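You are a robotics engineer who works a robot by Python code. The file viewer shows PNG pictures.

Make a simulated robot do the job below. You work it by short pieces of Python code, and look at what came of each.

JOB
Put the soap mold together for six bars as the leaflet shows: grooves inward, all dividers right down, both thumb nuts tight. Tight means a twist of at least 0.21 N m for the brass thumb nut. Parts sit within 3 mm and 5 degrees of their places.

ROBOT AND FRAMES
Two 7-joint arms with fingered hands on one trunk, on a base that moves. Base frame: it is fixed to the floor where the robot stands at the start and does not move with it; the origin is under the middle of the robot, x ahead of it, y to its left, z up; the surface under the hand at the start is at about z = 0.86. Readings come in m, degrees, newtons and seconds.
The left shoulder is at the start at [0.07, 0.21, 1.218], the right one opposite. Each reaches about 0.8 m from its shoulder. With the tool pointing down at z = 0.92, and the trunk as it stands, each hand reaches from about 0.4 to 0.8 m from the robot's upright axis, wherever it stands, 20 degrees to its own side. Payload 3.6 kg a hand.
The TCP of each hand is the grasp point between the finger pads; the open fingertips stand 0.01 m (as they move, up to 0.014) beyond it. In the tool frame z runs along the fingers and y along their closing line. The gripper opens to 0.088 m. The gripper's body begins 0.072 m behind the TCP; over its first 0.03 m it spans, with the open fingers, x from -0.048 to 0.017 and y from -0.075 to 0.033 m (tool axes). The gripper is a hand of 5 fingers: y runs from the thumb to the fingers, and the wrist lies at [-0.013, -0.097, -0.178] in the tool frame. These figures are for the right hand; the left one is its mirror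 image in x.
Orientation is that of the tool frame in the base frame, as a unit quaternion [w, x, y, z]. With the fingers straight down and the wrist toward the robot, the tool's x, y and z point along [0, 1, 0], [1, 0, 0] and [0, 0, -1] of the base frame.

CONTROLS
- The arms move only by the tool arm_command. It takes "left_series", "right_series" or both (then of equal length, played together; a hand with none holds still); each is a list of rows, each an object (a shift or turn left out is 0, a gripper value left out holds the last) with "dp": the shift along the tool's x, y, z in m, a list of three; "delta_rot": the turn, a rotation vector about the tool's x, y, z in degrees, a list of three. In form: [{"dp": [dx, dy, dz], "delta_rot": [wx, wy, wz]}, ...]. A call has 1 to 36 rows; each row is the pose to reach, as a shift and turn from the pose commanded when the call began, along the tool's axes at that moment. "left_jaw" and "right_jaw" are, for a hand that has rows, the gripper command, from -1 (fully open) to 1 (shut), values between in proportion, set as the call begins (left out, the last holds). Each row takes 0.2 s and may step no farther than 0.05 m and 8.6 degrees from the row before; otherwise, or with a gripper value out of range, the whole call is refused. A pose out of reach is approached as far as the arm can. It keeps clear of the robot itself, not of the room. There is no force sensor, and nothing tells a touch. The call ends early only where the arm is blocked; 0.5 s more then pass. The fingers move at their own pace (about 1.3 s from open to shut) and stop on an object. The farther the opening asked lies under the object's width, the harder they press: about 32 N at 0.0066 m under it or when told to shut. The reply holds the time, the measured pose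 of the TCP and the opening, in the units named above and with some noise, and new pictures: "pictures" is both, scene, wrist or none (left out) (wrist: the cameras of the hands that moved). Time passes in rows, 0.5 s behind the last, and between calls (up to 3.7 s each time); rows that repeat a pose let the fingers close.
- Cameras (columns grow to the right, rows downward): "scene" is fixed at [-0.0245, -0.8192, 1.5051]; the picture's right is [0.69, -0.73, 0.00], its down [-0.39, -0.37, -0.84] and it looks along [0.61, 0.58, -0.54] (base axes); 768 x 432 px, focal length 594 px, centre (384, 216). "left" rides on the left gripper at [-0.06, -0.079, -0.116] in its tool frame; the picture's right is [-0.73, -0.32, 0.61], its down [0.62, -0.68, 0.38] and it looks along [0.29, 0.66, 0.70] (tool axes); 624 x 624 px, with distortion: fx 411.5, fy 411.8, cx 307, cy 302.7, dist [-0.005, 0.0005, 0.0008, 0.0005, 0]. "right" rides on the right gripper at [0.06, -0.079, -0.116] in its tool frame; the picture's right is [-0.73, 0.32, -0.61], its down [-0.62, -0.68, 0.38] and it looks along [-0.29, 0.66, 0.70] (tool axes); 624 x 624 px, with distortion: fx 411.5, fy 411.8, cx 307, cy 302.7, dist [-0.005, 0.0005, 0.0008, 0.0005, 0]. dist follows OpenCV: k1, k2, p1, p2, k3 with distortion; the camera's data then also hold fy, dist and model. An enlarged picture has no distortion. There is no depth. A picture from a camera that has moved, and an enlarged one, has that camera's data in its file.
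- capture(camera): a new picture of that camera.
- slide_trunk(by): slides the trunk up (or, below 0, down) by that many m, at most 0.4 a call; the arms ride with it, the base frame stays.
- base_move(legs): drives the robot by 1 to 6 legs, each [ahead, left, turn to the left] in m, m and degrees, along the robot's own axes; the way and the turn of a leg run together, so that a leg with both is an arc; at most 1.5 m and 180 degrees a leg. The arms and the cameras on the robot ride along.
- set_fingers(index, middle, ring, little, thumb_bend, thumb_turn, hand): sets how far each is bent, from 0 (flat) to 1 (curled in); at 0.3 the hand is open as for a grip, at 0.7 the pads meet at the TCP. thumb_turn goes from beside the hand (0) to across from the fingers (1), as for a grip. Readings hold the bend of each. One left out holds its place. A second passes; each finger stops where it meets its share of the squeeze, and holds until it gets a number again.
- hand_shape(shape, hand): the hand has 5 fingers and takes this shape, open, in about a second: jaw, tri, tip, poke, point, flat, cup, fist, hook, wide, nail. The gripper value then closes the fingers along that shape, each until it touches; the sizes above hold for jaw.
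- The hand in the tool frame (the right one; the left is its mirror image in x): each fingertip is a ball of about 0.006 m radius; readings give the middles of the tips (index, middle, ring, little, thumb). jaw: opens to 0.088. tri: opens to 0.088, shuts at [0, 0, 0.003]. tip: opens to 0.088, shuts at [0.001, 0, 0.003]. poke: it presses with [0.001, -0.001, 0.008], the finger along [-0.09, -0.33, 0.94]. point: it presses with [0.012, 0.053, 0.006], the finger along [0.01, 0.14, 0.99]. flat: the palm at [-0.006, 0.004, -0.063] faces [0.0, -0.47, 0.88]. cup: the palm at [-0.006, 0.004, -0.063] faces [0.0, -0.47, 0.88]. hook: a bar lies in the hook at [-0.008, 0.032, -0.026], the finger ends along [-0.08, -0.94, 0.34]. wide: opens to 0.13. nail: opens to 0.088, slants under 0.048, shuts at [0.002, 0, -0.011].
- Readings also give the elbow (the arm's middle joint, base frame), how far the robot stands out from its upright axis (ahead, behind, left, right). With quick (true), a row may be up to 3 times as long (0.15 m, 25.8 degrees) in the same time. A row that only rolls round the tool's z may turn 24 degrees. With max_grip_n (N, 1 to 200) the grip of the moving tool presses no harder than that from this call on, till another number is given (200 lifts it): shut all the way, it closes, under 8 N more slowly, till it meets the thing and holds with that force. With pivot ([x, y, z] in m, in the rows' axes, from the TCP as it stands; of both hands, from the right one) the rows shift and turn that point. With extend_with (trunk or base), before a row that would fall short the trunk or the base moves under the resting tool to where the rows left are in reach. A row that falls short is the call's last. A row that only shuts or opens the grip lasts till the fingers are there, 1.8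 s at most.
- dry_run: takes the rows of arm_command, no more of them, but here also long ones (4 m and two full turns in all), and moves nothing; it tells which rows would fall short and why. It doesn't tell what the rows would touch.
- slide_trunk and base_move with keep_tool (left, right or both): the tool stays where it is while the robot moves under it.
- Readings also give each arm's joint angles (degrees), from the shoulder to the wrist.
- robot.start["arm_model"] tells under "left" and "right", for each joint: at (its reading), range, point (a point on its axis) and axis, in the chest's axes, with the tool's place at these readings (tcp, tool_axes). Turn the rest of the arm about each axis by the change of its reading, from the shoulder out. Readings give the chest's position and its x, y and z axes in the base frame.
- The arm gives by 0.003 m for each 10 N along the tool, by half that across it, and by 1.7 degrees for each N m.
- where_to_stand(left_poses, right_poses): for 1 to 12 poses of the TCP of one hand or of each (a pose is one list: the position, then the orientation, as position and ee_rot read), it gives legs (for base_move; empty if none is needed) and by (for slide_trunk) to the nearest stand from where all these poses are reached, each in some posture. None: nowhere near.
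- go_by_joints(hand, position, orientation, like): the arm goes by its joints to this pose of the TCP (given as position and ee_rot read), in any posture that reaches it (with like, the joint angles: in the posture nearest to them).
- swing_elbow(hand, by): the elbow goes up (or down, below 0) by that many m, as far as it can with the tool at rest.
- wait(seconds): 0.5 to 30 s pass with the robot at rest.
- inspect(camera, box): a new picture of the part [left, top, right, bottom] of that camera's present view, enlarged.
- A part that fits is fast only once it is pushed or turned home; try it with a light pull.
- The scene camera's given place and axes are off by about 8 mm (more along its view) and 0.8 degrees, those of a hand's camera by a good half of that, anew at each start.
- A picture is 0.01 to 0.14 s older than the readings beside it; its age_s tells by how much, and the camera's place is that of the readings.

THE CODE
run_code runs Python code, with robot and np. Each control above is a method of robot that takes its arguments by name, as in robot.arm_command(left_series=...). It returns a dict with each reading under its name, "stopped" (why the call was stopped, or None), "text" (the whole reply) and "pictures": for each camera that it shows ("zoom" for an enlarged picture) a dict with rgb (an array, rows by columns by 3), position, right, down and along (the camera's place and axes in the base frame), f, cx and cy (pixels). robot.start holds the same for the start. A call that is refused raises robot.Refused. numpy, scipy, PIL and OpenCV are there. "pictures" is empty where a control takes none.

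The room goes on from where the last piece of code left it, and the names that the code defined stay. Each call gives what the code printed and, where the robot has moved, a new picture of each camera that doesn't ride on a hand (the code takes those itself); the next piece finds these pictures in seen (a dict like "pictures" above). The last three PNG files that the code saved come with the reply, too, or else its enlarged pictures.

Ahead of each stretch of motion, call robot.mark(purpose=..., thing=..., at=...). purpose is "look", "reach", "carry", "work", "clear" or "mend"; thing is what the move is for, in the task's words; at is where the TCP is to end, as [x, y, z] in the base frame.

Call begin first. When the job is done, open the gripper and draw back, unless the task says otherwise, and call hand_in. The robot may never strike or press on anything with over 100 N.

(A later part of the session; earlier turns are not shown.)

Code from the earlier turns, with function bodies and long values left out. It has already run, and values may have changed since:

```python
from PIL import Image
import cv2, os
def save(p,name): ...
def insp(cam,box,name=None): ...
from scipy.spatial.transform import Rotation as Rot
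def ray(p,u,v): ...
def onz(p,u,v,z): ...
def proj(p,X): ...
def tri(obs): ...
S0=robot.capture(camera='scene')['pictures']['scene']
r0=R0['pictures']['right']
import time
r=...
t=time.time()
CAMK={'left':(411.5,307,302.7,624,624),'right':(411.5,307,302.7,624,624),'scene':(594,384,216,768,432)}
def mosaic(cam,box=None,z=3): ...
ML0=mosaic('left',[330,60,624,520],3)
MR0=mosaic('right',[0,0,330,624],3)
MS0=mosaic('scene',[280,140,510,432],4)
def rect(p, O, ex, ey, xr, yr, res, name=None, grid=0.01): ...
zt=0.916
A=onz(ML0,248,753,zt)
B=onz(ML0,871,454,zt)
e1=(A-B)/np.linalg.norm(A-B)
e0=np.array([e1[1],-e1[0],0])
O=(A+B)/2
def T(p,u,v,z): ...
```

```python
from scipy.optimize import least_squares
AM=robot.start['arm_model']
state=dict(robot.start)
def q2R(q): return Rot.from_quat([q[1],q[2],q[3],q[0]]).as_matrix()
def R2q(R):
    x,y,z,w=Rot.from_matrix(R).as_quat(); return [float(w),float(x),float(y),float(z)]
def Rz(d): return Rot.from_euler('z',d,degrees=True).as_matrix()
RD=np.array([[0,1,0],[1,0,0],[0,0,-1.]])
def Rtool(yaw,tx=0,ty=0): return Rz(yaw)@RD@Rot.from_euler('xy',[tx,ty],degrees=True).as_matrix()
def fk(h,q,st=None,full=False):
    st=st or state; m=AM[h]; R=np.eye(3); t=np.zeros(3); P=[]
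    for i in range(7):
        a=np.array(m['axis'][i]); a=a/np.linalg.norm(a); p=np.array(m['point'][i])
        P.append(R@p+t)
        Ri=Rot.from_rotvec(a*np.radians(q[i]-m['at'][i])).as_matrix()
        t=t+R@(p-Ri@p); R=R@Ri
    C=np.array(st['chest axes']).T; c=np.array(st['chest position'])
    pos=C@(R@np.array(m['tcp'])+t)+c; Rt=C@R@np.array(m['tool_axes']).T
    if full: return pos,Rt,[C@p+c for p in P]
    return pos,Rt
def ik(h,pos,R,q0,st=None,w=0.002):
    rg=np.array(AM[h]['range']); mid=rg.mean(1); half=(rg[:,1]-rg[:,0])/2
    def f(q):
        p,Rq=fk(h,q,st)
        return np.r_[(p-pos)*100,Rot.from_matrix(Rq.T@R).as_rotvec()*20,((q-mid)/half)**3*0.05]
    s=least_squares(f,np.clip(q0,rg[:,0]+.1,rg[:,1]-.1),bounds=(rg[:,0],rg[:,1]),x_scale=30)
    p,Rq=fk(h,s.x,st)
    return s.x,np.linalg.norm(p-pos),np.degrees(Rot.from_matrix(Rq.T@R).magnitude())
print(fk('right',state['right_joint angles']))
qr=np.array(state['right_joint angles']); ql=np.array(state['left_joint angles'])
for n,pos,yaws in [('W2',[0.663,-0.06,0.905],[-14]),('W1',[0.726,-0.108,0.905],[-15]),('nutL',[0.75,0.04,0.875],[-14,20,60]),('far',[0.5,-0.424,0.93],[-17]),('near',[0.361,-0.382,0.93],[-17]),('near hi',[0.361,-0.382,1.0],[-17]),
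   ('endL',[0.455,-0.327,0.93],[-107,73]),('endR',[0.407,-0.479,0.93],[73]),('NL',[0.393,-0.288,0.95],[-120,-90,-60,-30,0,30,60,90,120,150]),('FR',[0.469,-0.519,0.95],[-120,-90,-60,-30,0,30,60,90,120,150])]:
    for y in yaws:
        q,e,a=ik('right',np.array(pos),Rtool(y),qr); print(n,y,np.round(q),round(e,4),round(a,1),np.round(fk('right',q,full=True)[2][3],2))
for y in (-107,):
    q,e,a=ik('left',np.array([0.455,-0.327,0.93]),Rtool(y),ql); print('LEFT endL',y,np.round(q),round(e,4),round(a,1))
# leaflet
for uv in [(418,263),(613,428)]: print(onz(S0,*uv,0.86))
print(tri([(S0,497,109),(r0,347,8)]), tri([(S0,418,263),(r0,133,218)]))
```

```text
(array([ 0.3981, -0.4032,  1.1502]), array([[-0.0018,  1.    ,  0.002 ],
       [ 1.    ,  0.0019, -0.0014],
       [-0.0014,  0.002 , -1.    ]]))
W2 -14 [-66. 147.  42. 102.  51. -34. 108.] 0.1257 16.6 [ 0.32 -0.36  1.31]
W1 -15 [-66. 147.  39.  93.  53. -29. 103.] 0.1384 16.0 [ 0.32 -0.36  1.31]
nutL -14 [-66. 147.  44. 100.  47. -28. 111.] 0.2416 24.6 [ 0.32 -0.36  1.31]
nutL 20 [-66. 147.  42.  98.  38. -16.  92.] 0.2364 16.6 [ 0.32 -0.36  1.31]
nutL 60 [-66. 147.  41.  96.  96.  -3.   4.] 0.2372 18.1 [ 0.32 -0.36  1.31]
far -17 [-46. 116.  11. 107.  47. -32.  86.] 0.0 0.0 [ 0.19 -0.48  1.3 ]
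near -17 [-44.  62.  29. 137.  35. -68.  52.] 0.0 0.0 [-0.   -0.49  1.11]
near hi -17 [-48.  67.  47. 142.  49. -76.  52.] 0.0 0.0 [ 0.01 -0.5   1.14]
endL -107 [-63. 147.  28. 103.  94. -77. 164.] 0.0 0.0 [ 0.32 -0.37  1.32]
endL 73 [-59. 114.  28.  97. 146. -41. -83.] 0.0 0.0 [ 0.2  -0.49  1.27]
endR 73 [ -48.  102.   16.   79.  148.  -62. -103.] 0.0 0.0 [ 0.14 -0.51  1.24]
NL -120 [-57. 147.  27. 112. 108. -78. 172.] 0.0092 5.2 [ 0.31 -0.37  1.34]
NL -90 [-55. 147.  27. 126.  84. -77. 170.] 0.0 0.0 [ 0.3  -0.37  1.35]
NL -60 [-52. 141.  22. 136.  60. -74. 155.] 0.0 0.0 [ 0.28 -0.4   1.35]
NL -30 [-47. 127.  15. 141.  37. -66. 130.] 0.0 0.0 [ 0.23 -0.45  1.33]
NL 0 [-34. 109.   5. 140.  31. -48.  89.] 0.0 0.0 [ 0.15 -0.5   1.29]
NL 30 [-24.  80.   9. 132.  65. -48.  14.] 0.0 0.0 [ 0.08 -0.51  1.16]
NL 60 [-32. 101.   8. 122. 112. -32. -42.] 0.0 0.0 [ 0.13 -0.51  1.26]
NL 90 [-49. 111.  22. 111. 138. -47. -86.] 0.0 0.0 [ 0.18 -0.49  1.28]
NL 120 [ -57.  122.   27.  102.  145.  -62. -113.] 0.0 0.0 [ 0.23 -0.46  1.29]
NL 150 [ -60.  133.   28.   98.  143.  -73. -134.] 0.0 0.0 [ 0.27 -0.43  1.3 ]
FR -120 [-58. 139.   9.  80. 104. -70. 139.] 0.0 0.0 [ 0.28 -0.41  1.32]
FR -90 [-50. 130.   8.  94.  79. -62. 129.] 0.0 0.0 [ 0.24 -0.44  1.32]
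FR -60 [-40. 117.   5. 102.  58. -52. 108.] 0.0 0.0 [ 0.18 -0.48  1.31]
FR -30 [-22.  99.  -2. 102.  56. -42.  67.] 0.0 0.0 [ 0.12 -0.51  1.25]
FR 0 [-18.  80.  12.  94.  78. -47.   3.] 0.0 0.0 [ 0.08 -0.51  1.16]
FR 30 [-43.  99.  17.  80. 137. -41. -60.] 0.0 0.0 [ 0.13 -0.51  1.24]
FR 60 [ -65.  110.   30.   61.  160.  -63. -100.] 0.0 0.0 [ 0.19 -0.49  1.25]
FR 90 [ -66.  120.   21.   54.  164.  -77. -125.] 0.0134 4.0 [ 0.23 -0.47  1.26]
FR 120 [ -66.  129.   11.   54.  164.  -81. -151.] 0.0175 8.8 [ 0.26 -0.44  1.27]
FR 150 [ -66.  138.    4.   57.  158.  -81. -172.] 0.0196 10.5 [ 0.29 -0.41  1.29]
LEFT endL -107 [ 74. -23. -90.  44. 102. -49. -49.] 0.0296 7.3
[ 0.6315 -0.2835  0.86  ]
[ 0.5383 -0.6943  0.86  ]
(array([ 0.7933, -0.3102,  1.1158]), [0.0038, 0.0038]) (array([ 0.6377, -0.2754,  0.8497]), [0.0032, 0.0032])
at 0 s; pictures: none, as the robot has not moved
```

```python
def rel(h,pos,R,p0=None,R0=None):
    p0=cmd[h][0] if p0 is None else p0; R0=cmd[h][1] if R0 is None else R0
    return {'dp':[float(v) for v in R0.T@(np.array(pos)-p0)],'delta_rot':[float(v) for v in np.degrees(Rot.from_matrix(R0.T@R).as_rotvec())]}
cmd={h:(np.array(state[h+'_position']),q2R(state[h+'_ee_rot'])) for h in ('left','right')}
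qB=np.array([90,40,-80,100,70,-60,70.])
tests=[('W2',[0.663,-0.06,0.905],[-14]),('W1',[0.726,-0.108,0.905],[-15]),('nutL',[0.75,0.04,0.875],[-14,20,60]),('orange',[0.54,0.02,0.92],[-14]),('far',[0.5,-0.424,0.93],[-17]),('near',[0.361,-0.382,0.93],[-17]),('near hi',[0.361,-0.382,1.0],[-17]),
   ('endL',[0.455,-0.327,0.93],[-107,73]),('endR',[0.407,-0.479,0.93],[73]),('NL',[0.393,-0.288,0.95],[-120,-90,-60,-30,0,30,60,90,120,150]),('FR',[0.469,-0.519,0.95],[-120,-90,-60,-30,0,30,60,90,120,150])]
for n,pos,yaws in tests:
    for y in yaws:
        q,e,a=ik('right',np.array(pos),Rtool(y),qB); print(n,y,np.round(q),round(e,4),round(a,1),np.round(fk('right',q,full=True)[2][3],2))
r=robot.dry_run(right_series=[rel('right',[0.663,-0.06,1.0],Rtool(-14)),rel('right',[0.663,-0.06,0.905],Rtool(-14))]); print(r['text'])
```

```text
W2 -14 [  82.   13. -104.   64.   52.  -62.   82.] 0.0 0.0 [ 0.37 -0.25  1.17]
W1 -15 [ 75.   6. -86.  36.  48. -56.  58.] 0.0 0.0 [ 0.37 -0.22  1.14]
nutL -14 [ 70. -18. -64.  11.  22. -45.  59.] 0.0391 7.7 [ 0.34 -0.09  1.13]
nutL 20 [ 72. -13. -84.  11.  69. -32.  10.] 0.0333 6.1 [ 0.35 -0.11  1.13]
nutL 60 [ 73.  -9. -87.  11. 111. -38. -55.] 0.0503 10.8 [ 0.36 -0.13  1.13]
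orange -14 [  99.    4. -123.   91.   59.  -68.  115.] 0.0 0.0 [ 0.38 -0.21  1.25]
far -17 [ 54.  81. -70. 107.  48. -52.  58.] 0.0 0.0 [ 0.14 -0.51  1.18]
near -17 [ 18. 104. -53. 137.  27. -48.  90.] 0.0 0.0 [ 0.07 -0.51  1.27]
near hi -17 [ 27. 112. -48. 142.  46. -48.  80.] 0.0 0.0 [ 0.04 -0.5   1.31]
endL -107 [ 115.   37. -147.  104.   91.  -81.  164.] 0.0015 0.8 [ 0.31 -0.38  1.3 ]
endL 73 [ 60.  76. -73.  97. 115. -58. -65.] 0.0 0.0 [ 0.16 -0.5   1.17]
endR 73 [ 52.  85. -69.  79. 129. -70. -93.] 0.0 0.0 [ 0.12 -0.51  1.19]
NL -120 [ 120.   38. -147.  111.  104.  -81.  172.] 0.0116 7.4 [ 0.3  -0.39  1.32]
NL -90 [ 121.   39. -147.  125.   82.  -81.  168.] 0.0081 2.7 [ 0.3  -0.39  1.32]
NL -60 [ 121.   50. -147.  134.   59.  -81.  146.] 0.006 2.6 [ 0.26 -0.44  1.31]
NL -30 [ 105.   73. -129.  141.   36.  -81.  109.] 0.0 0.0 [ 0.18 -0.5   1.23]
NL 0 [ 42.  87. -64. 140.  37. -60.  67.] 0.0 0.0 [ 0.11 -0.52  1.19]
NL 30 [ 17.  92. -38. 132.  64. -38.  21.] 0.0 0.0 [ 0.09 -0.52  1.22]
NL 60 [ 30.  87. -47. 122. 100. -45. -36.] 0.0 0.0 [ 0.11 -0.52  1.2 ]
NL 90 [ 66.  80. -80. 111. 117. -62. -71.] 0.0 0.0 [ 0.15 -0.51  1.19]
NL 120 [  92.   70. -109.  102.  126.  -75.  -99.] 0.0 0.0 [ 0.2  -0.49  1.21]
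NL 150 [ 109.   56. -133.   98.  132.  -81. -126.] 0.0 0.0 [ 0.26 -0.45  1.26]
FR -120 [ 114.   56. -147.   80.   86.  -81.  140.] 0.01 3.4 [ 0.25 -0.46  1.27]
FR -90 [ 114.   68. -138.   94.   63.  -81.  122.] 0.0 0.0 [ 0.2  -0.49  1.25]
FR -60 [ 76.  83. -91. 102.  47. -73.  91.] 0.0 0.0 [ 0.14 -0.51  1.2 ]
FR -30 [ 27.  90. -43. 102.  54. -50.  59.] 0.0 0.0 [ 0.1  -0.52  1.21]
FR 0 [ 23.  92. -41.  94.  87. -35.   5.] 0.0 0.0 [ 0.09 -0.52  1.22]
FR 30 [ 19.  83. -28.  80. 113. -53. -49.] 0.0 0.0 [ 0.11 -0.51  1.18]
FR 60 [ 69.  76. -81.  61. 129. -72. -86.] 0.0 0.0 [ 0.17 -0.5   1.19]
FR 90 [ 105.   61. -147.   48.  161.  -81. -125.] 0.0053 2.8 [ 0.24 -0.47  1.24]
FR 120 [ 108.   60. -147.   56.  146.  -81. -142.] 0.0184 11.0 [ 0.24 -0.47  1.25]
FR 150 [ 109.   57. -147.   62.  131.  -81. -161.] 0.0247 15.5 [ 0.25 -0.46  1.25]
right hand would fall short: row 1, 2 (row 1: joint 1, 2 at its end (1 is at the shoulder); short by 0.118 m and 4.0 degrees; another posture of the arm reaches the last pose; with extend_with the robot looks for a place from which the rows are in reach)
right fingertips at the last pose, as now bent (base frame): [[0.711, -0.067, 0.905], [0.709, -0.08, 0.904], [0.705, -0.094, 0.907], [0.7, -0.106, 0.923], [0.614, -0.047, 0.905]]
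at 0 s; pictures: scene
```

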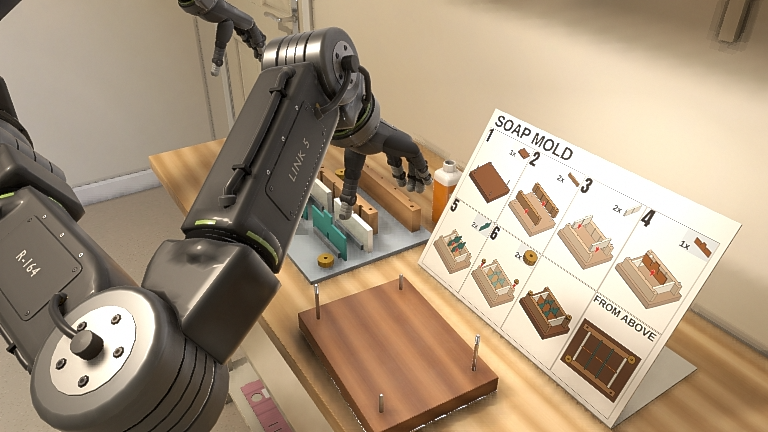

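```python
def stand(x,y,hd,dz):
    R=Rz(hd); return {'chest axes':R.T.tolist(),'chest position':(np.array([x,y,1.2179+dz])+R@np.array([0.006,-0.0015,0])).tolist()}
need=[('W1',[0.726,-0.108,0.905],-15),('W1h',[0.726,-0.108,1.0],-15),('nutL',[0.768,0.045,0.875],10),('P1',[0.64,0.01,0.905],-14),('orange',[0.54,0.02,0.92],-14),('near',[0.361,-0.382,0.93],-17),('nearh',[0.361,-0.382,1.01],-17),
 ('endL',[0.455,-0.327,0.93],-107),('endLh',[0.455,-0.327,1.0],-107),('endR',[0.407,-0.479,0.93],73),('endRh',[0.407,-0.479,1.0],73),('NL',[0.393,-0.288,0.95],-60),('NL',[0.393,-0.288,0.95],90),('FR',[0.469,-0.519,0.95],-90),('FR',[0.469,-0.519,0.95],50)]
rg=np.array(AM['right']['range'])
for s in [(0,0,0,0.05),(0.02,0.08,0,0.0),(0.03,0.08,-10,0.0),(0.04,0.1,-15,0.0),(0.06,0.06,-15,0.03),(0.06,0.05,0,0.03),(0.06,0.12,-15,0.03),(0.08,0.16,-25,0.03),(0.05,0.08,-8,0.05)]:
    st=stand(*s); out=[]
    for n,pos,y in need:
        q,e,a=ik('right',np.array(pos),Rtool(y),qB,st)
        m=np.minimum(q-rg[:,0],rg[:,1]-q); out.append('%s:%s'%(n,('%d/j%d'%(m.min(),m.argmin()+1)) if e<0.001 else 'X%d'%(e*1000)))
    print(s,' '.join(out))
a=insp('scene',[130,250,400,432],'a.png')
for uv in [(150,156),(260,318),(335,428)]: print(onz(S0,*uv,0.86))
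```

```text
(0, 0, 0, 0.05) W1:21/j4 W1h:21/j6 nutL:X57 P1:17/j6 orange:12/j6 near:11/j4 nearh:3/j4 endL:0/j3 endLh:X5 endR:14/j6 endRh:9/j6 NL:X2 NL:23/j6 FR:1/j6 FR:18/j6
(0.02, 0.08, 0, 0.0) W1:25/j6 W1h:21/j6 nutL:X14 P1:17/j6 orange:12/j6 near:15/j4 nearh:11/j4 endL:X12 endLh:X38 endR:0/j6 endRh:0/j6 NL:5/j4 NL:12/j6 FR:0/j6 FR:3/j6
(0.03, 0.08, -10, 0.0) W1:27/j6 W1h:21/j6 nutL:X34 P1:17/j6 orange:14/j6 near:17/j4 nearh:13/j4 endL:0/j3 endLh:X6 endR:0/j6 endRh:0/j6 NL:0/j6 NL:11/j6 FR:4/j6 FR:2/j6
(0.04, 0.1, -15, 0.0) W1:22/j2 W1h:22/j6 nutL:X37 P1:18/j6 orange:14/j6 near:21/j4 nearh:17/j4 endL:0/j3 endLh:0/j3 endR:0/j6 endRh:X1 NL:1/j6 NL:10/j6 FR:7/j6 FR:X2
(0.06, 0.06, -15, 0.03) W1:21/j2 W1h:21/j6 nutL:X38 P1:16/j6 orange:12/j6 near:15/j4 nearh:9/j4 endL:0/j3 endLh:0/j3 endR:5/j6 endRh:1/j6 NL:1/j6 NL:16/j6 FR:5/j6 FR:9/j6
(0.06, 0.05, 0, 0.03) W1:22/j6 W1h:19/j6 nutL:9/j4 P1:14/j6 orange:10/j6 near:8/j4 nearh:2/j4 endL:X11 endLh:X40 endR:12/j6 endRh:8/j6 NL:X1 NL:25/j6 FR:0/j6 FR:14/j6
(0.06, 0.12, -15, 0.03) W1:28/j2 W1h:23/j6 nutL:X28 P1:18/j6 orange:13/j6 near:24/j4 nearh:19/j4 endL:1/j3 endLh:0/j3 endR:0/j6 endRh:X1 NL:0/j6 NL:11/j6 FR:9/j6 FR:X7
(0.08, 0.16, -25, 0.03) W1:14/j2 W1h:22/j2 nutL:X36 P1:20/j6 orange:14/j6 near:34/j4 nearh:29/j4 endL:5/j3 endLh:0/j3 endR:X14 endRh:X13 NL:4/j6 NL:7/j6 FR:13/j6 FR:X28
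(0.05, 0.08, -8, 0.05) W1:27/j6 W1h:22/j6 nutL:X27 P1:17/j6 orange:11/j6 near:18/j4 nearh:11/j4 endL:0/j3 endLh:X5 endR:4/j6 endRh:0/j6 NL:0/j6 NL:16/j6 FR:6/j6 FR:6/j6
[0.5118 0.4517 0.86  ]
[ 0.3511 -0.1948  0.86  ]
[ 0.2921 -0.4334  0.86  ]
at 0 s; pictures: a.png
```

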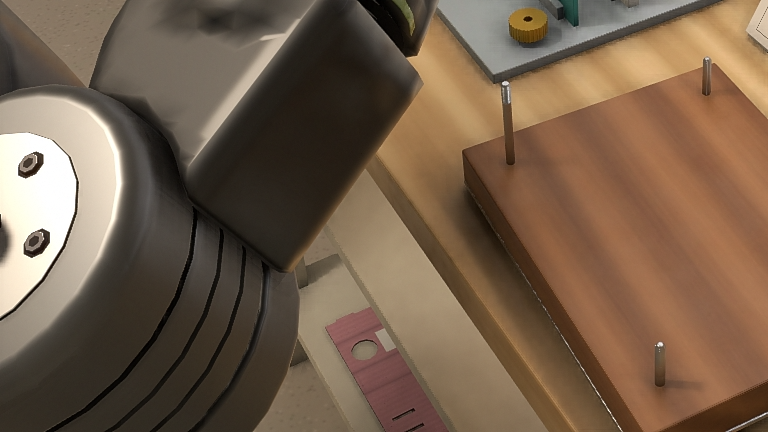

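```python
def chk(st,need,h='right',q0=qB):
    out=[]
    for n,pos,y,tx,ty in need:
        q,e,a=ik(h,np.array(pos),Rtool(y,tx,ty),q0,st)
        m=np.minimum(q-rg[:,0],rg[:,1]-q); out.append('%s:%s'%(n,('%d/j%d'%(m.min(),m.argmin()+1)) if e<0.001 else 'X%d'%(e*1000)))
    return ' '.join(out)
print(Rtool(-107,0,15)@np.array([-0.013,-0.097,-0.178]),Rtool(-107,0,0)@np.array([-0.013,-0.097,-0.178]),Rtool(-107,10,0)@np.array([-0.013,-0.097,-0.178]))
for s in [(0,0,0,0.03),(0,0,0,0.08),(0.06,0.05,0,0.03),(0.06,0.05,0,0.08),(0.07,0.06,-3,0.03),(0.06,0.03,0,0.0)]:
    st=stand(*s)
    need2=[('endL%d,%d'%(tx,ty),[0.455,-0.327,0.93],-107,tx,ty) for tx,ty in [(0,0),(0,10),(0,20),(10,0),(10,15)]]+[('endLh%d,%d'%(tx,ty),[0.455,-0.327,1.0],-107,tx,ty) for tx,ty in [(0,10),(0,20),(10,0),(10,15)]]
    need2+=[('nutL%d'%y,[0.768,0.045,0.875],y,0,0) for y in (0,20,40)]
    print(s,chk(st,need2))
print('left')
for s in [(0,0,0,0.0),(0,0,-10,0.0),(0.03,-0.02,-10,0),(0.03,0.0,-15,0),(0.03,-0.05,-15,0),(0.03,-0.05,-5,0)]:
    st=stand(*s)
    print(s,chk(st,[('endL',[0.455,-0.327,0.93],-107,0,0),('endLh',[0.455,-0.327,1.0],-107,0,0),('P1',[0.64,0.01,0.905],-14,0,0),('nutL',[0.768,0.045,0.875],-14,0,0)]+[('NL%d'%y,[0.393,-0.288,0.95],y,0,0) for y in (-180,-150,-120,-90,-60,-30,0)],'left',ql))
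    print('     R',chk(st,[(n,p,y,0,0) for n,p,y in need if n in('W1','orange','near','nearh','endR','endRh')]))
```

```text
[-0.0277  0.1099  0.1686] [0.0159 0.0966 0.178 ] [0.0065 0.0656 0.1921]
(0, 0, 0, 0.03) endL0,0:0/j3 endL0,10:X6 endL0,20:X18 endL10,0:4/j3 endL10,15:X5 endLh0,10:X8 endLh0,20:X14 endLh10,0:0/j3 endLh10,15:X3 nutL0:X53 nutL20:X52 nutL40:X57
(0, 0, 0, 0.08) endL0,0:1/j3 endL0,10:X7 endL0,20:X19 endL10,0:6/j6 endL10,15:X5 endLh0,10:X5 endLh0,20:X17 endLh10,0:2/j3 endLh10,15:X5 nutL0:X69 nutL20:X68 nutL40:X73
(0.06, 0.05, 0, 0.03) endL0,0:X11 endL0,10:X12 endL0,20:X17 endL10,0:0/j6 endL10,15:X3 endLh0,10:X40 endLh0,20:X14 endLh10,0:X26 endLh10,15:X1 nutL0:X1 nutL20:X1 nutL40:X9
(0.06, 0.05, 0, 0.08) endL0,0:0/j3 endL0,10:X8 endL0,20:X17 endL10,0:1/j6 endL10,15:X3 endLh0,10:X20 endLh0,20:X20 endLh10,0:X3 endLh10,15:X5 nutL0:X15 nutL20:X15 nutL40:X22
(0.07, 0.06, -3, 0.03) endL0,0:X7 endL0,10:X8 endL0,20:X16 endL10,0:0/j6 endL10,15:X2 endLh0,10:X33 endLh0,20:X33 endLh10,0:X19 endLh10,15:X19 nutL0:X1 nutL20:X1 nutL40:X9
(0.06, 0.03, 0, 0.0) endL0,0:X19 endL0,10:X19 endL0,20:X22 endL10,0:X4 endL10,15:X6 endLh0,10:X4 endLh0,20:X15 endLh10,0:X35 endLh10,15:X2 nutL0:7/j2 nutL20:13/j2 nutL40:X6
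left
(0, 0, 0, 0.0) endL:X28 endLh:X24 P1:27/j6 nutL:X26 NL-180:X78 NL-150:X27 NL-120:X3 NL-90:6/j2 NL-60:6/j2 NL-30:0/j2 NL0:X22
     R W1:24/j6 orange:13/j6 near:6/j4 nearh:1/j4 endR:11/j6 endRh:3/j6
(0, 0, -10, 0.0) endL:1/j2 endLh:4/j2 P1:25/j6 nutL:X1 NL-180:X21 NL-150:0/j2 NL-120:15/j2 NL-90:20/j2 NL-60:18/j2 NL-30:7/j2 NL0:X4
     R W1:X13 orange:12/j6 near:11/j4 nearh:6/j4 endR:9/j6 endRh:4/j6
(0.03, -0.02, -10, 0) endL:11/j2 endLh:13/j2 P1:23/j6 nutL:34/j6 NL-180:X9 NL-150:9/j2 NL-120:20/j2 NL-90:24/j2 NL-60:19/j2 NL-30:8/j2 NL0:X2
     R W1:10/j2 orange:11/j6 near:4/j4 nearh:X1 endR:12/j6 endRh:6/j6
(0.03, 0.0, -15, 0) endL:15/j2 endLh:16/j2 P1:22/j6 nutL:33/j6 NL-180:X6 NL-150:11/j6 NL-120:23/j2 NL-90:26/j2 NL-60:22/j2 NL-30:9/j2 NL0:0/j6
     R W1:X6 orange:11/j6 near:9/j4 nearh:4/j4 endR:10/j6 endRh:5/j6
(0.03, -0.05, -15, 0) endL:26/j2 endLh:27/j6 P1:23/j6 nutL:34/j6 NL-180:0/j6 NL-150:15/j6 NL-120:28/j6 NL-90:31/j6 NL-60:23/j6 NL-30:14/j6 NL0:3/j2
     R W1:X14 orange:3/j2 near:4/j4 nearh:0/j4 endR:15/j6 endRh:10/j6
(0.03, -0.05, -5, 0) endL:10/j2 endLh:12/j2 P1:25/j6 nutL:36/j4 NL-180:X10 NL-150:8/j2 NL-120:19/j2 NL-90:23/j2 NL-60:19/j2 NL-30:8/j2 NL0:X2
     R W1:18/j2 orange:10/j6 near:X5 nearh:X18 endR:17/j6 endRh:9/j6
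at 0 s; pictures: none, as the robot has not moved
```

```python
nR=[('W1',[0.726,-0.108,0.905],-15,0,0),('W1h',[0.726,-0.108,0.99],-15,0,0),('W2',[0.663,-0.06,0.905],-15,0,0),('orange',[0.54,0.02,0.92],-14,0,0),('G1',[0.595,0.022,0.92],-14,0,0),('near',[0.361,-0.382,0.93],-17,0,0),('nearh',[0.361,-0.382,1.0],-17,0,0),('endR',[0.407,-0.479,0.93],73,0,0),('endRh',[0.407,-0.479,0.99],73,0,0),('FR',[0.469,-0.519,0.95],-90,0,0),('FR',[0.469,-0.519,0.95],60,0,0)]
nL=[('endL',[0.455,-0.327,0.93],-107,0,0),('endLh',[0.455,-0.327,1.0],-107,0,0),('g',[0.439,-0.378,0.95],-107,0,0),('nutL',[0.768,0.045,0.875],-14,0,0),('NL',[0.393,-0.288,0.95],-150,0,0),('NL',[0.393,-0.288,0.95],-20,0,0)]
for s in [(0.035,0,-10,0.03),(0.04,0.02,-13,0.03),(0.05,0.03,-15,0.03),(0.06,0.05,-18,0.03),(0.05,0.03,-15,0.06),(0.07,0.04,-20,0.05)]:
    st=stand(*s); print(s,'\n  R',chk(st,nR),'\n  L',chk(st,nL,'left',ql))
```

```text
(0.035, 0, -10, 0.03) 
  R W1:13/j2 W1h:21/j6 W2:18/j6 orange:11/j6 G1:12/j6 near:8/j4 nearh:2/j4 endR:12/j6 endRh:8/j6 FR:3/j6 FR:11/j6 
  L endL:5/j2 endLh:8/j2 g:X12 nutL:37/j6 NL:4/j2 NL:1/j2
(0.04, 0.02, -13, 0.03) 
  R W1:10/j2 W1h:19/j2 W2:19/j6 orange:11/j6 G1:13/j6 near:11/j4 nearh:5/j4 endR:10/j6 endRh:6/j6 FR:4/j6 FR:7/j6 
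  L endL:5/j2 endLh:8/j2 g:X13 nutL:35/j6 NL:4/j2 NL:0/j2
(0.05, 0.03, -15, 0.03) 
  R W1:12/j2 W1h:19/j2 W2:19/j6 orange:11/j6 G1:13/j6 near:12/j4 nearh:6/j4 endR:9/j6 endRh:5/j6 FR:5/j6 FR:6/j6 
  L endL:7/j2 endLh:10/j2 g:X10 nutL:33/j6 NL:5/j2 NL:0/j2
(0.06, 0.05, -18, 0.03) 
  R W1:12/j2 W1h:19/j2 W2:19/j6 orange:11/j6 G1:13/j6 near:15/j4 nearh:9/j4 endR:6/j6 endRh:3/j6 FR:6/j6 FR:2/j6 
  L endL:8/j2 endLh:10/j2 g:X10 nutL:32/j6 NL:6/j2 NL:0/j2
(0.05, 0.03, -15, 0.06) 
  R W1:X1 W1h:18/j2 W2:20/j6 orange:10/j6 G1:12/j6 near:15/j4 nearh:8/j4 endR:10/j6 endRh:7/j6 FR:6/j6 FR:7/j6 
  L endL:5/j2 endLh:9/j2 g:X13 nutL:36/j6 NL:4/j2 NL:0/j2
(0.07, 0.04, -20, 0.05) 
  R W1:5/j2 W1h:15/j2 W2:18/j2 orange:10/j6 G1:12/j6 near:15/j4 nearh:9/j4 endR:8/j6 endRh:5/j6 FR:7/j6 FR:5/j6 
  L endL:14/j2 endLh:16/j2 g:0/j2 nutL:32/j6 NL:12/j2 NL:1/j2
at 0 s; pictures: none, as the robot has not moved
```

```python
src=r'''
import numpy as np, cv2
from scipy.spatial.transform import Rotation as Rot
from scipy.optimize import least_squares
from scipy.ndimage import map_coordinates, gaussian_filter1d
# dims in mm
D0=dict(Lw=112.3,Tw=10.,H=50.,hy=98.3,hx=2.,hr=3.65,gw=80.3,ww=5.5,gn=25.7,wn=2.7,gd=5.,
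 Lp=64.2,Tp=5.,Hp=50.,pw=2.7,pd=4.,Lg=64.2,Tg=2.,Hg=50.,tw=14.5,th=14.,Lo=78.,Ho=50.,sw=2.7,sh=25.,
 bx=95.,by=125.,bt=26.,px=72.,pr=3.,pl=65.,ps=30.,nr=14.,nh=14.,nhr=3.3,tx=130.,ty=160.,tt=6.)
def prism(poly,a0,a1,ax):
    P=np.array(poly,float); n=len(P)
    if ax=='z': lo=np.c_[P,np.full(n,a0)]; hi=np.c_[P,np.full(n,a1)]
    else: lo=np.c_[np.full(n,a0),P]; hi=np.c_[np.full(n,a1),P]
    E=np.concatenate([np.stack([hi,np.roll(hi,-1,0)],1),np.stack([lo,np.roll(lo,-1,0)],1),np.stack([lo,hi],1)])
    return E
TH=np.arange(16)*np.pi/8
def circ(c,r):
    u=np.c_[np.cos(TH),np.sin(TH),0*TH]; t=np.c_[-np.sin(TH),np.cos(TH),0*TH]
    m=np.array(c)+r*u
    return np.stack([m-t*r*0.15,m+t*r*0.15],1)
def geom(kind,D):
    g=lambda k:D[k]
    rad=[]; B=[]; parts=[]
    def add(E,r=0.): parts.append(E); rad.append(np.full(len(E),r))
    def cyl(x,y,z0,z1,r):
        add(np.array([[[x,y,z0],[x,y,z1]]]),r); add(np.array([[[x,y,z0],[x,y,z1]]]),-r)
    if kind=='wall':
        L,T,H,gd=g('Lw'),g('Tw'),g('H'),g('gd')
        gs=[(-g('gw'),g('ww')),(-g('gn'),g('wn')),(g('gn'),g('wn')),(g('gw'),g('ww'))]
        poly=[(T,L),(T,-L),(-T,-L)]
        for c,w in gs: poly+=[(-T,c-w),(-T+gd,c-w),(-T+gd,c+w),(-T,c+w)]
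        poly+=[(-T,L)]
        add(prism(poly,0,H,'z'))
        for s in (1,-1): add(circ((g('hx'),s*g('hy'),H),g('hr')))
        B=[(-T+gd,T,-L,L,0,H)]; ys=[-L]+[v for c,w in gs for v in (c-w,c+w)]+[L]
        for i in range(5): B.append((-T,-T+gd+1,ys[2*i],ys[2*i+1],0,H))
    elif kind=='plate':
        L,T,H,w,d=g('Lp'),g('Tp'),g('Hp'),g('pw'),g('pd')
        add(prism([(-T,L),(-T,-L),(T,-L),(T,-w),(T-d,-w),(T-d,w),(T,w),(T,L)],0,H,'z'))
        B=[(-T,T-d,-L,L,0,H),(-T,T,-L,-w,0,H),(-T,T,w,L,0,H)]
    elif kind=='green':
        L,T,H,tw,th,sw,sh=g('Lg'),g('Tg'),g('Hg'),g('tw'),g('th'),g('sw'),g('sh')
        add(prism([(-L,0),(-sw,0),(-sw,sh),(sw,sh),(sw,0),(L,0),(L,H),(tw,H),(tw,H+th),(-tw,H+th),(-tw,H),(-L,H)],-T,T,'x'))
        B=[(-T,T,-L,-sw,0,H),(-T,T,sw,L,0,H),(-T,T,-tw,tw,sh,H+th)]
    elif kind=='orange':
        L,T,H,tw,th,sw,sh,c=g('Lo'),g('Tg'),g('Ho'),g('tw'),g('th'),g('sw'),g('sh'),g('gn')
        add(prism([(-L,0),(L,0),(L,H),(c+sw,H),(c+sw,sh),(c-sw,sh),(c-sw,H),(tw,H),(tw,H+th),(-tw,H+th),(-tw,H),(-c+sw,H),(-c+sw,sh),(-c-sw,sh),(-c-sw,H),(-L,H)],-T,T,'x'))
        B=[(-T,T,-L,L,0,sh),(-T,T,-L,-c-sw,0,H),(-T,T,c+sw,L,0,H),(-T,T,-c+sw,c-sw,0,H),(-T,T,-tw,tw,0,H+th)]
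    elif kind=='board':
        x,y=g('bx'),g('by'); E=prism([(x,y),(x,-y),(-x,-y),(-x,y)],-g('bt'),0,'z'); add(E[:4]); add(E[8:])
        B=[(-x,x,-y,y,-g('bt'),0)]
        for sx,sy in ((1,1),(1,-1),(-1,-1),(-1,1)):
            h=g('ps') if sx*sy>0 else g('pl'); r=g('pr')
            cyl(sx*g('px'),sy*g('hy'),1,h-2.5,r)
            add(circ((sx*g('px'),sy*g('hy'),0),r))
            add(circ((sx*g('px'),sy*g('hy'),h),D.get('ptl' if sx*sy<0 else 'pts',2.0)))
            B.append((sx*g('px')-r*.68,sx*g('px')+r*.68,sy*g('hy')-r*.68,sy*g('hy')+r*.68,0,h-1))
    elif kind=='nut':
        r,h=g('nr'),g('nh'); add(circ((0,0,h),r)); add(circ((0,0,h),g('nhr'))); add(circ((0,0,0),r)); cyl(0,0,0,h,r)
        B=[(-r*a,r*a,-r*b,r*b,0,h) for a,b in ((.7,.7),(.92,.38),(.38,.92),(.83,.55),(.55,.83),(.97,.2),(.2,.97))]
    elif kind=='tray':
        x,y=g('tx'),g('ty'); E=prism([(x,y),(x,-y),(-x,-y),(-x,y)],-g('tt'),0,'z'); add(E[:4]); B=[(-x,x,-y,y,-g('tt'),0)]
    return np.concatenate(parts)*1e-3,np.concatenate(rad)*1e-3,np.array(B,float)*1e-3
def mkpose(x,y,z,yaw):
    T=np.eye(4); T[:3,:3]=Rot.from_euler('z',yaw,degrees=True).as_matrix(); T[:3,3]=x,y,z; return T
def dT(v):  # mm, deg
    T=np.eye(4); T[:3,:3]=cv2.Rodrigues(np.radians(np.array(v[3:6],float)))[0]; T[:3,3]=np.array(v[:3])*1e-3; return T
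def Tv(T): return np.r_[T[:3,3]*1e3,np.degrees(Rot.from_matrix(T[:3,:3]).as_rotvec())]
def camT(p):
    T=np.eye(4); R=np.array([p['right'],p['down'],p['along']]).T; U,_,V=np.linalg.svd(R); T[:3,:3]=U@V; T[:3,3]=p['position']; return T
def withT(p,T):
    q=dict(p); q['right'],q['down'],q['along']=T[:3,:3].T; q['position']=T[:3,3]; return q
def xf(T,X): return X@T[:3,:3].T+T[:3,3]
def kind(n): return {'W':'wall','P':'plate','G':'green','O':'orange','B':'board','N':'nut','T':'tray'}[n[0]]
def segs_cam(E,rad,Tco):
    a=xf(Tco,E[:,0]); b=xf(Tco,E[:,1])
    if np.any(rad):
        n=np.cross(b-a,a); n/=np.linalg.norm(n,axis=1)[:,None]+1e-12
        a=a+n*rad[:,None]; b=b+n*rad[:,None]
    return a,b
def pj(p,X): return np.stack([p['cx']+p['f']*X[...,0]/X[...,2],p['cy']+p['f']*X[...,1]/X[...,2]],-1)
def hidden(Xc,Tc,poses,G,eps=0.00012):
    hid=np.zeros(len(Xc),bool)
    for n,T in poses.items():
        Toc=np.linalg.inv(T)@Tc; o=Toc[:3,3]; d=xf(Toc,Xc)-o; d[np.abs(d)<1e-12]=1e-12
        for bx in G[kind(n)][2]:
            lo=bx[0::2]+eps; hi=bx[1::2]-eps
            t1=(lo-o)/d; t2=(hi-o)/d
            tn=np.minimum(t1,t2).max(1); tf=np.maximum(t1,t2).min(1)
            hid|=(tn<tf)&(tn<1)&(tf>0)
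    return hid
def geoms(D): return {k:geom(k,D) for k in ('wall','plate','green','orange','board','nut','tray')}
def samples(p,Tc,poses,G,names=None,step=0.004):
    out=[]; H,W=p['rgb'].shape[:2]
    for n in (names or poses):
        E,rad,_=G[kind(n)]; a,b=segs_cam(E,rad,np.linalg.inv(Tc)@poses[n]); L=np.linalg.norm(b-a,axis=1)
        k=np.maximum(1,np.round(L/step)).astype(int); ei=np.repeat(np.arange(len(E)),k)
        t=np.concatenate([(np.arange(m)+.5)/m for m in k]); hw=0.35/k[ei]
        X0=a[ei]+(b-a)[ei]*(t-hw)[:,None]; X1=a[ei]+(b-a)[ei]*(t+hw)[:,None]
        ok=(X0[:,2]>0.02)&(X1[:,2]>0.02); u0=pj(p,X0); u1=pj(p,X1)
        for u in (u0,u1): ok&=(u[:,0]>3)&(u[:,0]<W-4)&(u[:,1]>3)&(u[:,1]<H-4)
        idx=np.where(ok)[0]
        if len(idx)==0: continue
        idx=idx[~(hidden(X0[idx],Tc,poses,G)|hidden(X1[idx],Tc,poses,G))]
        out.append((n,ei[idx],u0[idx],u1[idx],X0[idx,2]))
    return out
def draw(p,Tc,poses,G,names=None,crop=None,scale=1,meas=None):
    im=p['rgb']; ox=oy=0
    if crop: ox,oy=crop[:2]; im=im[crop[1]:crop[3],crop[0]:crop[2]]
    im=cv2.resize(im,None,fx=scale,fy=scale,interpolation=cv2.INTER_CUBIC if scale>=1 else cv2.INTER_AREA).copy()
    c=lambda u:(int(((u[0]-ox+.5)*scale-.5)*16),int(((u[1]-oy+.5)*scale-.5)*16))
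    for n,ei,u0,u1,z in samples(p,Tc,poses,G,names,0.002):
        for a,b in zip(u0,u1): cv2.line(im,c(a),c(b),(0,255,255),1,cv2.LINE_AA,4)
    if meas:
        for n,ei,uv,w in meas:
            for u in uv: cv2.circle(im,c(u),24,(255,0,0),-1,cv2.LINE_AA,4)
    return im
def handmask(p):
    if 'mask' not in p:
        im=cv2.GaussianBlur(p['rgb'],(0,0),1.5).astype(np.float32); mx=im.max(2); mn=im.min(2)
        m=((mx<62)&((mx-mn)<0.33*mx+2)).astype(np.uint8); k=max(3,int(p['f']/90))
        m=cv2.morphologyEx(m,cv2.MORPH_OPEN,np.ones((k,k),np.uint8)); m=cv2.dilate(m,np.ones((k,k),np.uint8))
        for poly in p.get('polys',[]): cv2.fillPoly(m,[np.array(poly,np.int32)],1)
        p['mask']=m
    return p['mask']
def measure(p,Tc,poses,G,names=None,rng=6.,thr=1.2):
    if 'lin' not in p: p['lin']=p['rgb'].astype(np.float32)
    im=p['lin']; mask=handmask(p); res=[]; s=np.arange(-rng-3,rng+3.01,0.5)
    for n,ei,u0,u1,z in samples(p,Tc,poses,G,names):
        if len(ei)==0: continue
        m=(u0+u1)/2; d=u1-u0; Ld=np.linalg.norm(d,axis=1); t=d/(Ld[:,None]+1e-9); nr=np.c_[-t[:,1],t[:,0]]
        tt=np.linspace(-.5,.5,7)
        P=m[:,None,None,:]+d[:,None,None,:]*tt[None,:,None,None]+nr[:,None,None,:]*s[None,None,:,None]
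        Pf=P.reshape(len(m),-1,2).astype(np.float32)
        V=cv2.remap(im,Pf[...,0],Pf[...,1],cv2.INTER_LINEAR,borderMode=cv2.BORDER_REPLICATE).reshape(len(m),7,len(s),3).mean(1)
        g=np.linalg.norm(gaussian_filter1d(V,2.0,axis=1,order=1),axis=2)*2
        pk=np.zeros_like(g,bool); pk[:,1:-1]=(g[:,1:-1]>g[:,:-2])&(g[:,1:-1]>=g[:,2:])&(g[:,1:-1]>thr); pk&=(np.abs(s)<=rng)[None]
        sc=np.where(pk,np.sqrt(g)*np.exp(-0.5*(s/(rng*0.6))**2)[None],0); j=np.clip(sc.argmax(1),1,len(s)-2); i=np.arange(len(m))
        ok=(sc.max(1)>0)&(Ld>0.8)&(mask[m[:,1].astype(int),m[:,0].astype(int)]==0)
        den=g[i,j-1]-2*g[i,j]+g[i,j+1]; off=s[j]+0.25*(g[i,j-1]-g[i,j+1])/np.where(np.abs(den)<1e-6,-1,den)
        w=np.clip(g[i,j]/6,0.25,1)*np.clip(np.sqrt(Ld/8),0.5,1)
        res.append((n,ei[ok],(m+nr*off[:,None])[ok],w[ok]))
    return res
def resid(p,Tc,poses,G,meas):
    out=[]; Ti=np.linalg.inv(Tc)
    for n,ei,uv,w in meas:
        E,rad,_=G[kind(n)]; a,b=segs_cam(E,rad,Ti@poses[n]); l=np.cross(a,b)[ei]
        x=np.c_[(uv[:,0]-p['cx'])/p['f'],(uv[:,1]-p['cy'])/p['f'],np.ones(len(uv))]
        out.append((l*x).sum(1)/(np.hypot(l[:,0],l[:,1])+1e-15)*p['f']*w)
    return np.concatenate(out) if out else np.zeros(0)
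'''
open('vis.py','w').write(src); exec(src)
D=dict(D0); G=geoms(D)
def tp(u,v,z,dy=0): 
    X=O+e0*u*1e-3+e1*v*1e-3; return mkpose(X[0],X[1],z,-14.08+dy)
zb=0.866
poses={'W2':tp(-2,0,zb),'W1':tp(75.4,-32,zb,180-1.1),'P1':tp(-36.2,62.3,zb),'P2':tp(-36.2,-94,zb),'G1':tp(-86.4,62.2,zb),'G2':tp(-86.4,-94,zb),'O':tp(-136.7,45,zb),
 'N1':tp(56,117,zb),'N2':mkpose(0.511,-0.173,zb,0),'T':tp(-34,-16,zb),'B':mkpose(0.431,-0.403,0.888,-17.5)}
for p,n in ((ML0,'a.png'),(MR0,'b.png'),(MS0,'c.png')):
    Image.fromarray(draw(p,camT(p),poses,G,scale=0.7)).save(n)
```

```text
at 0 s; pictures: a.png, b.png, c.png
```

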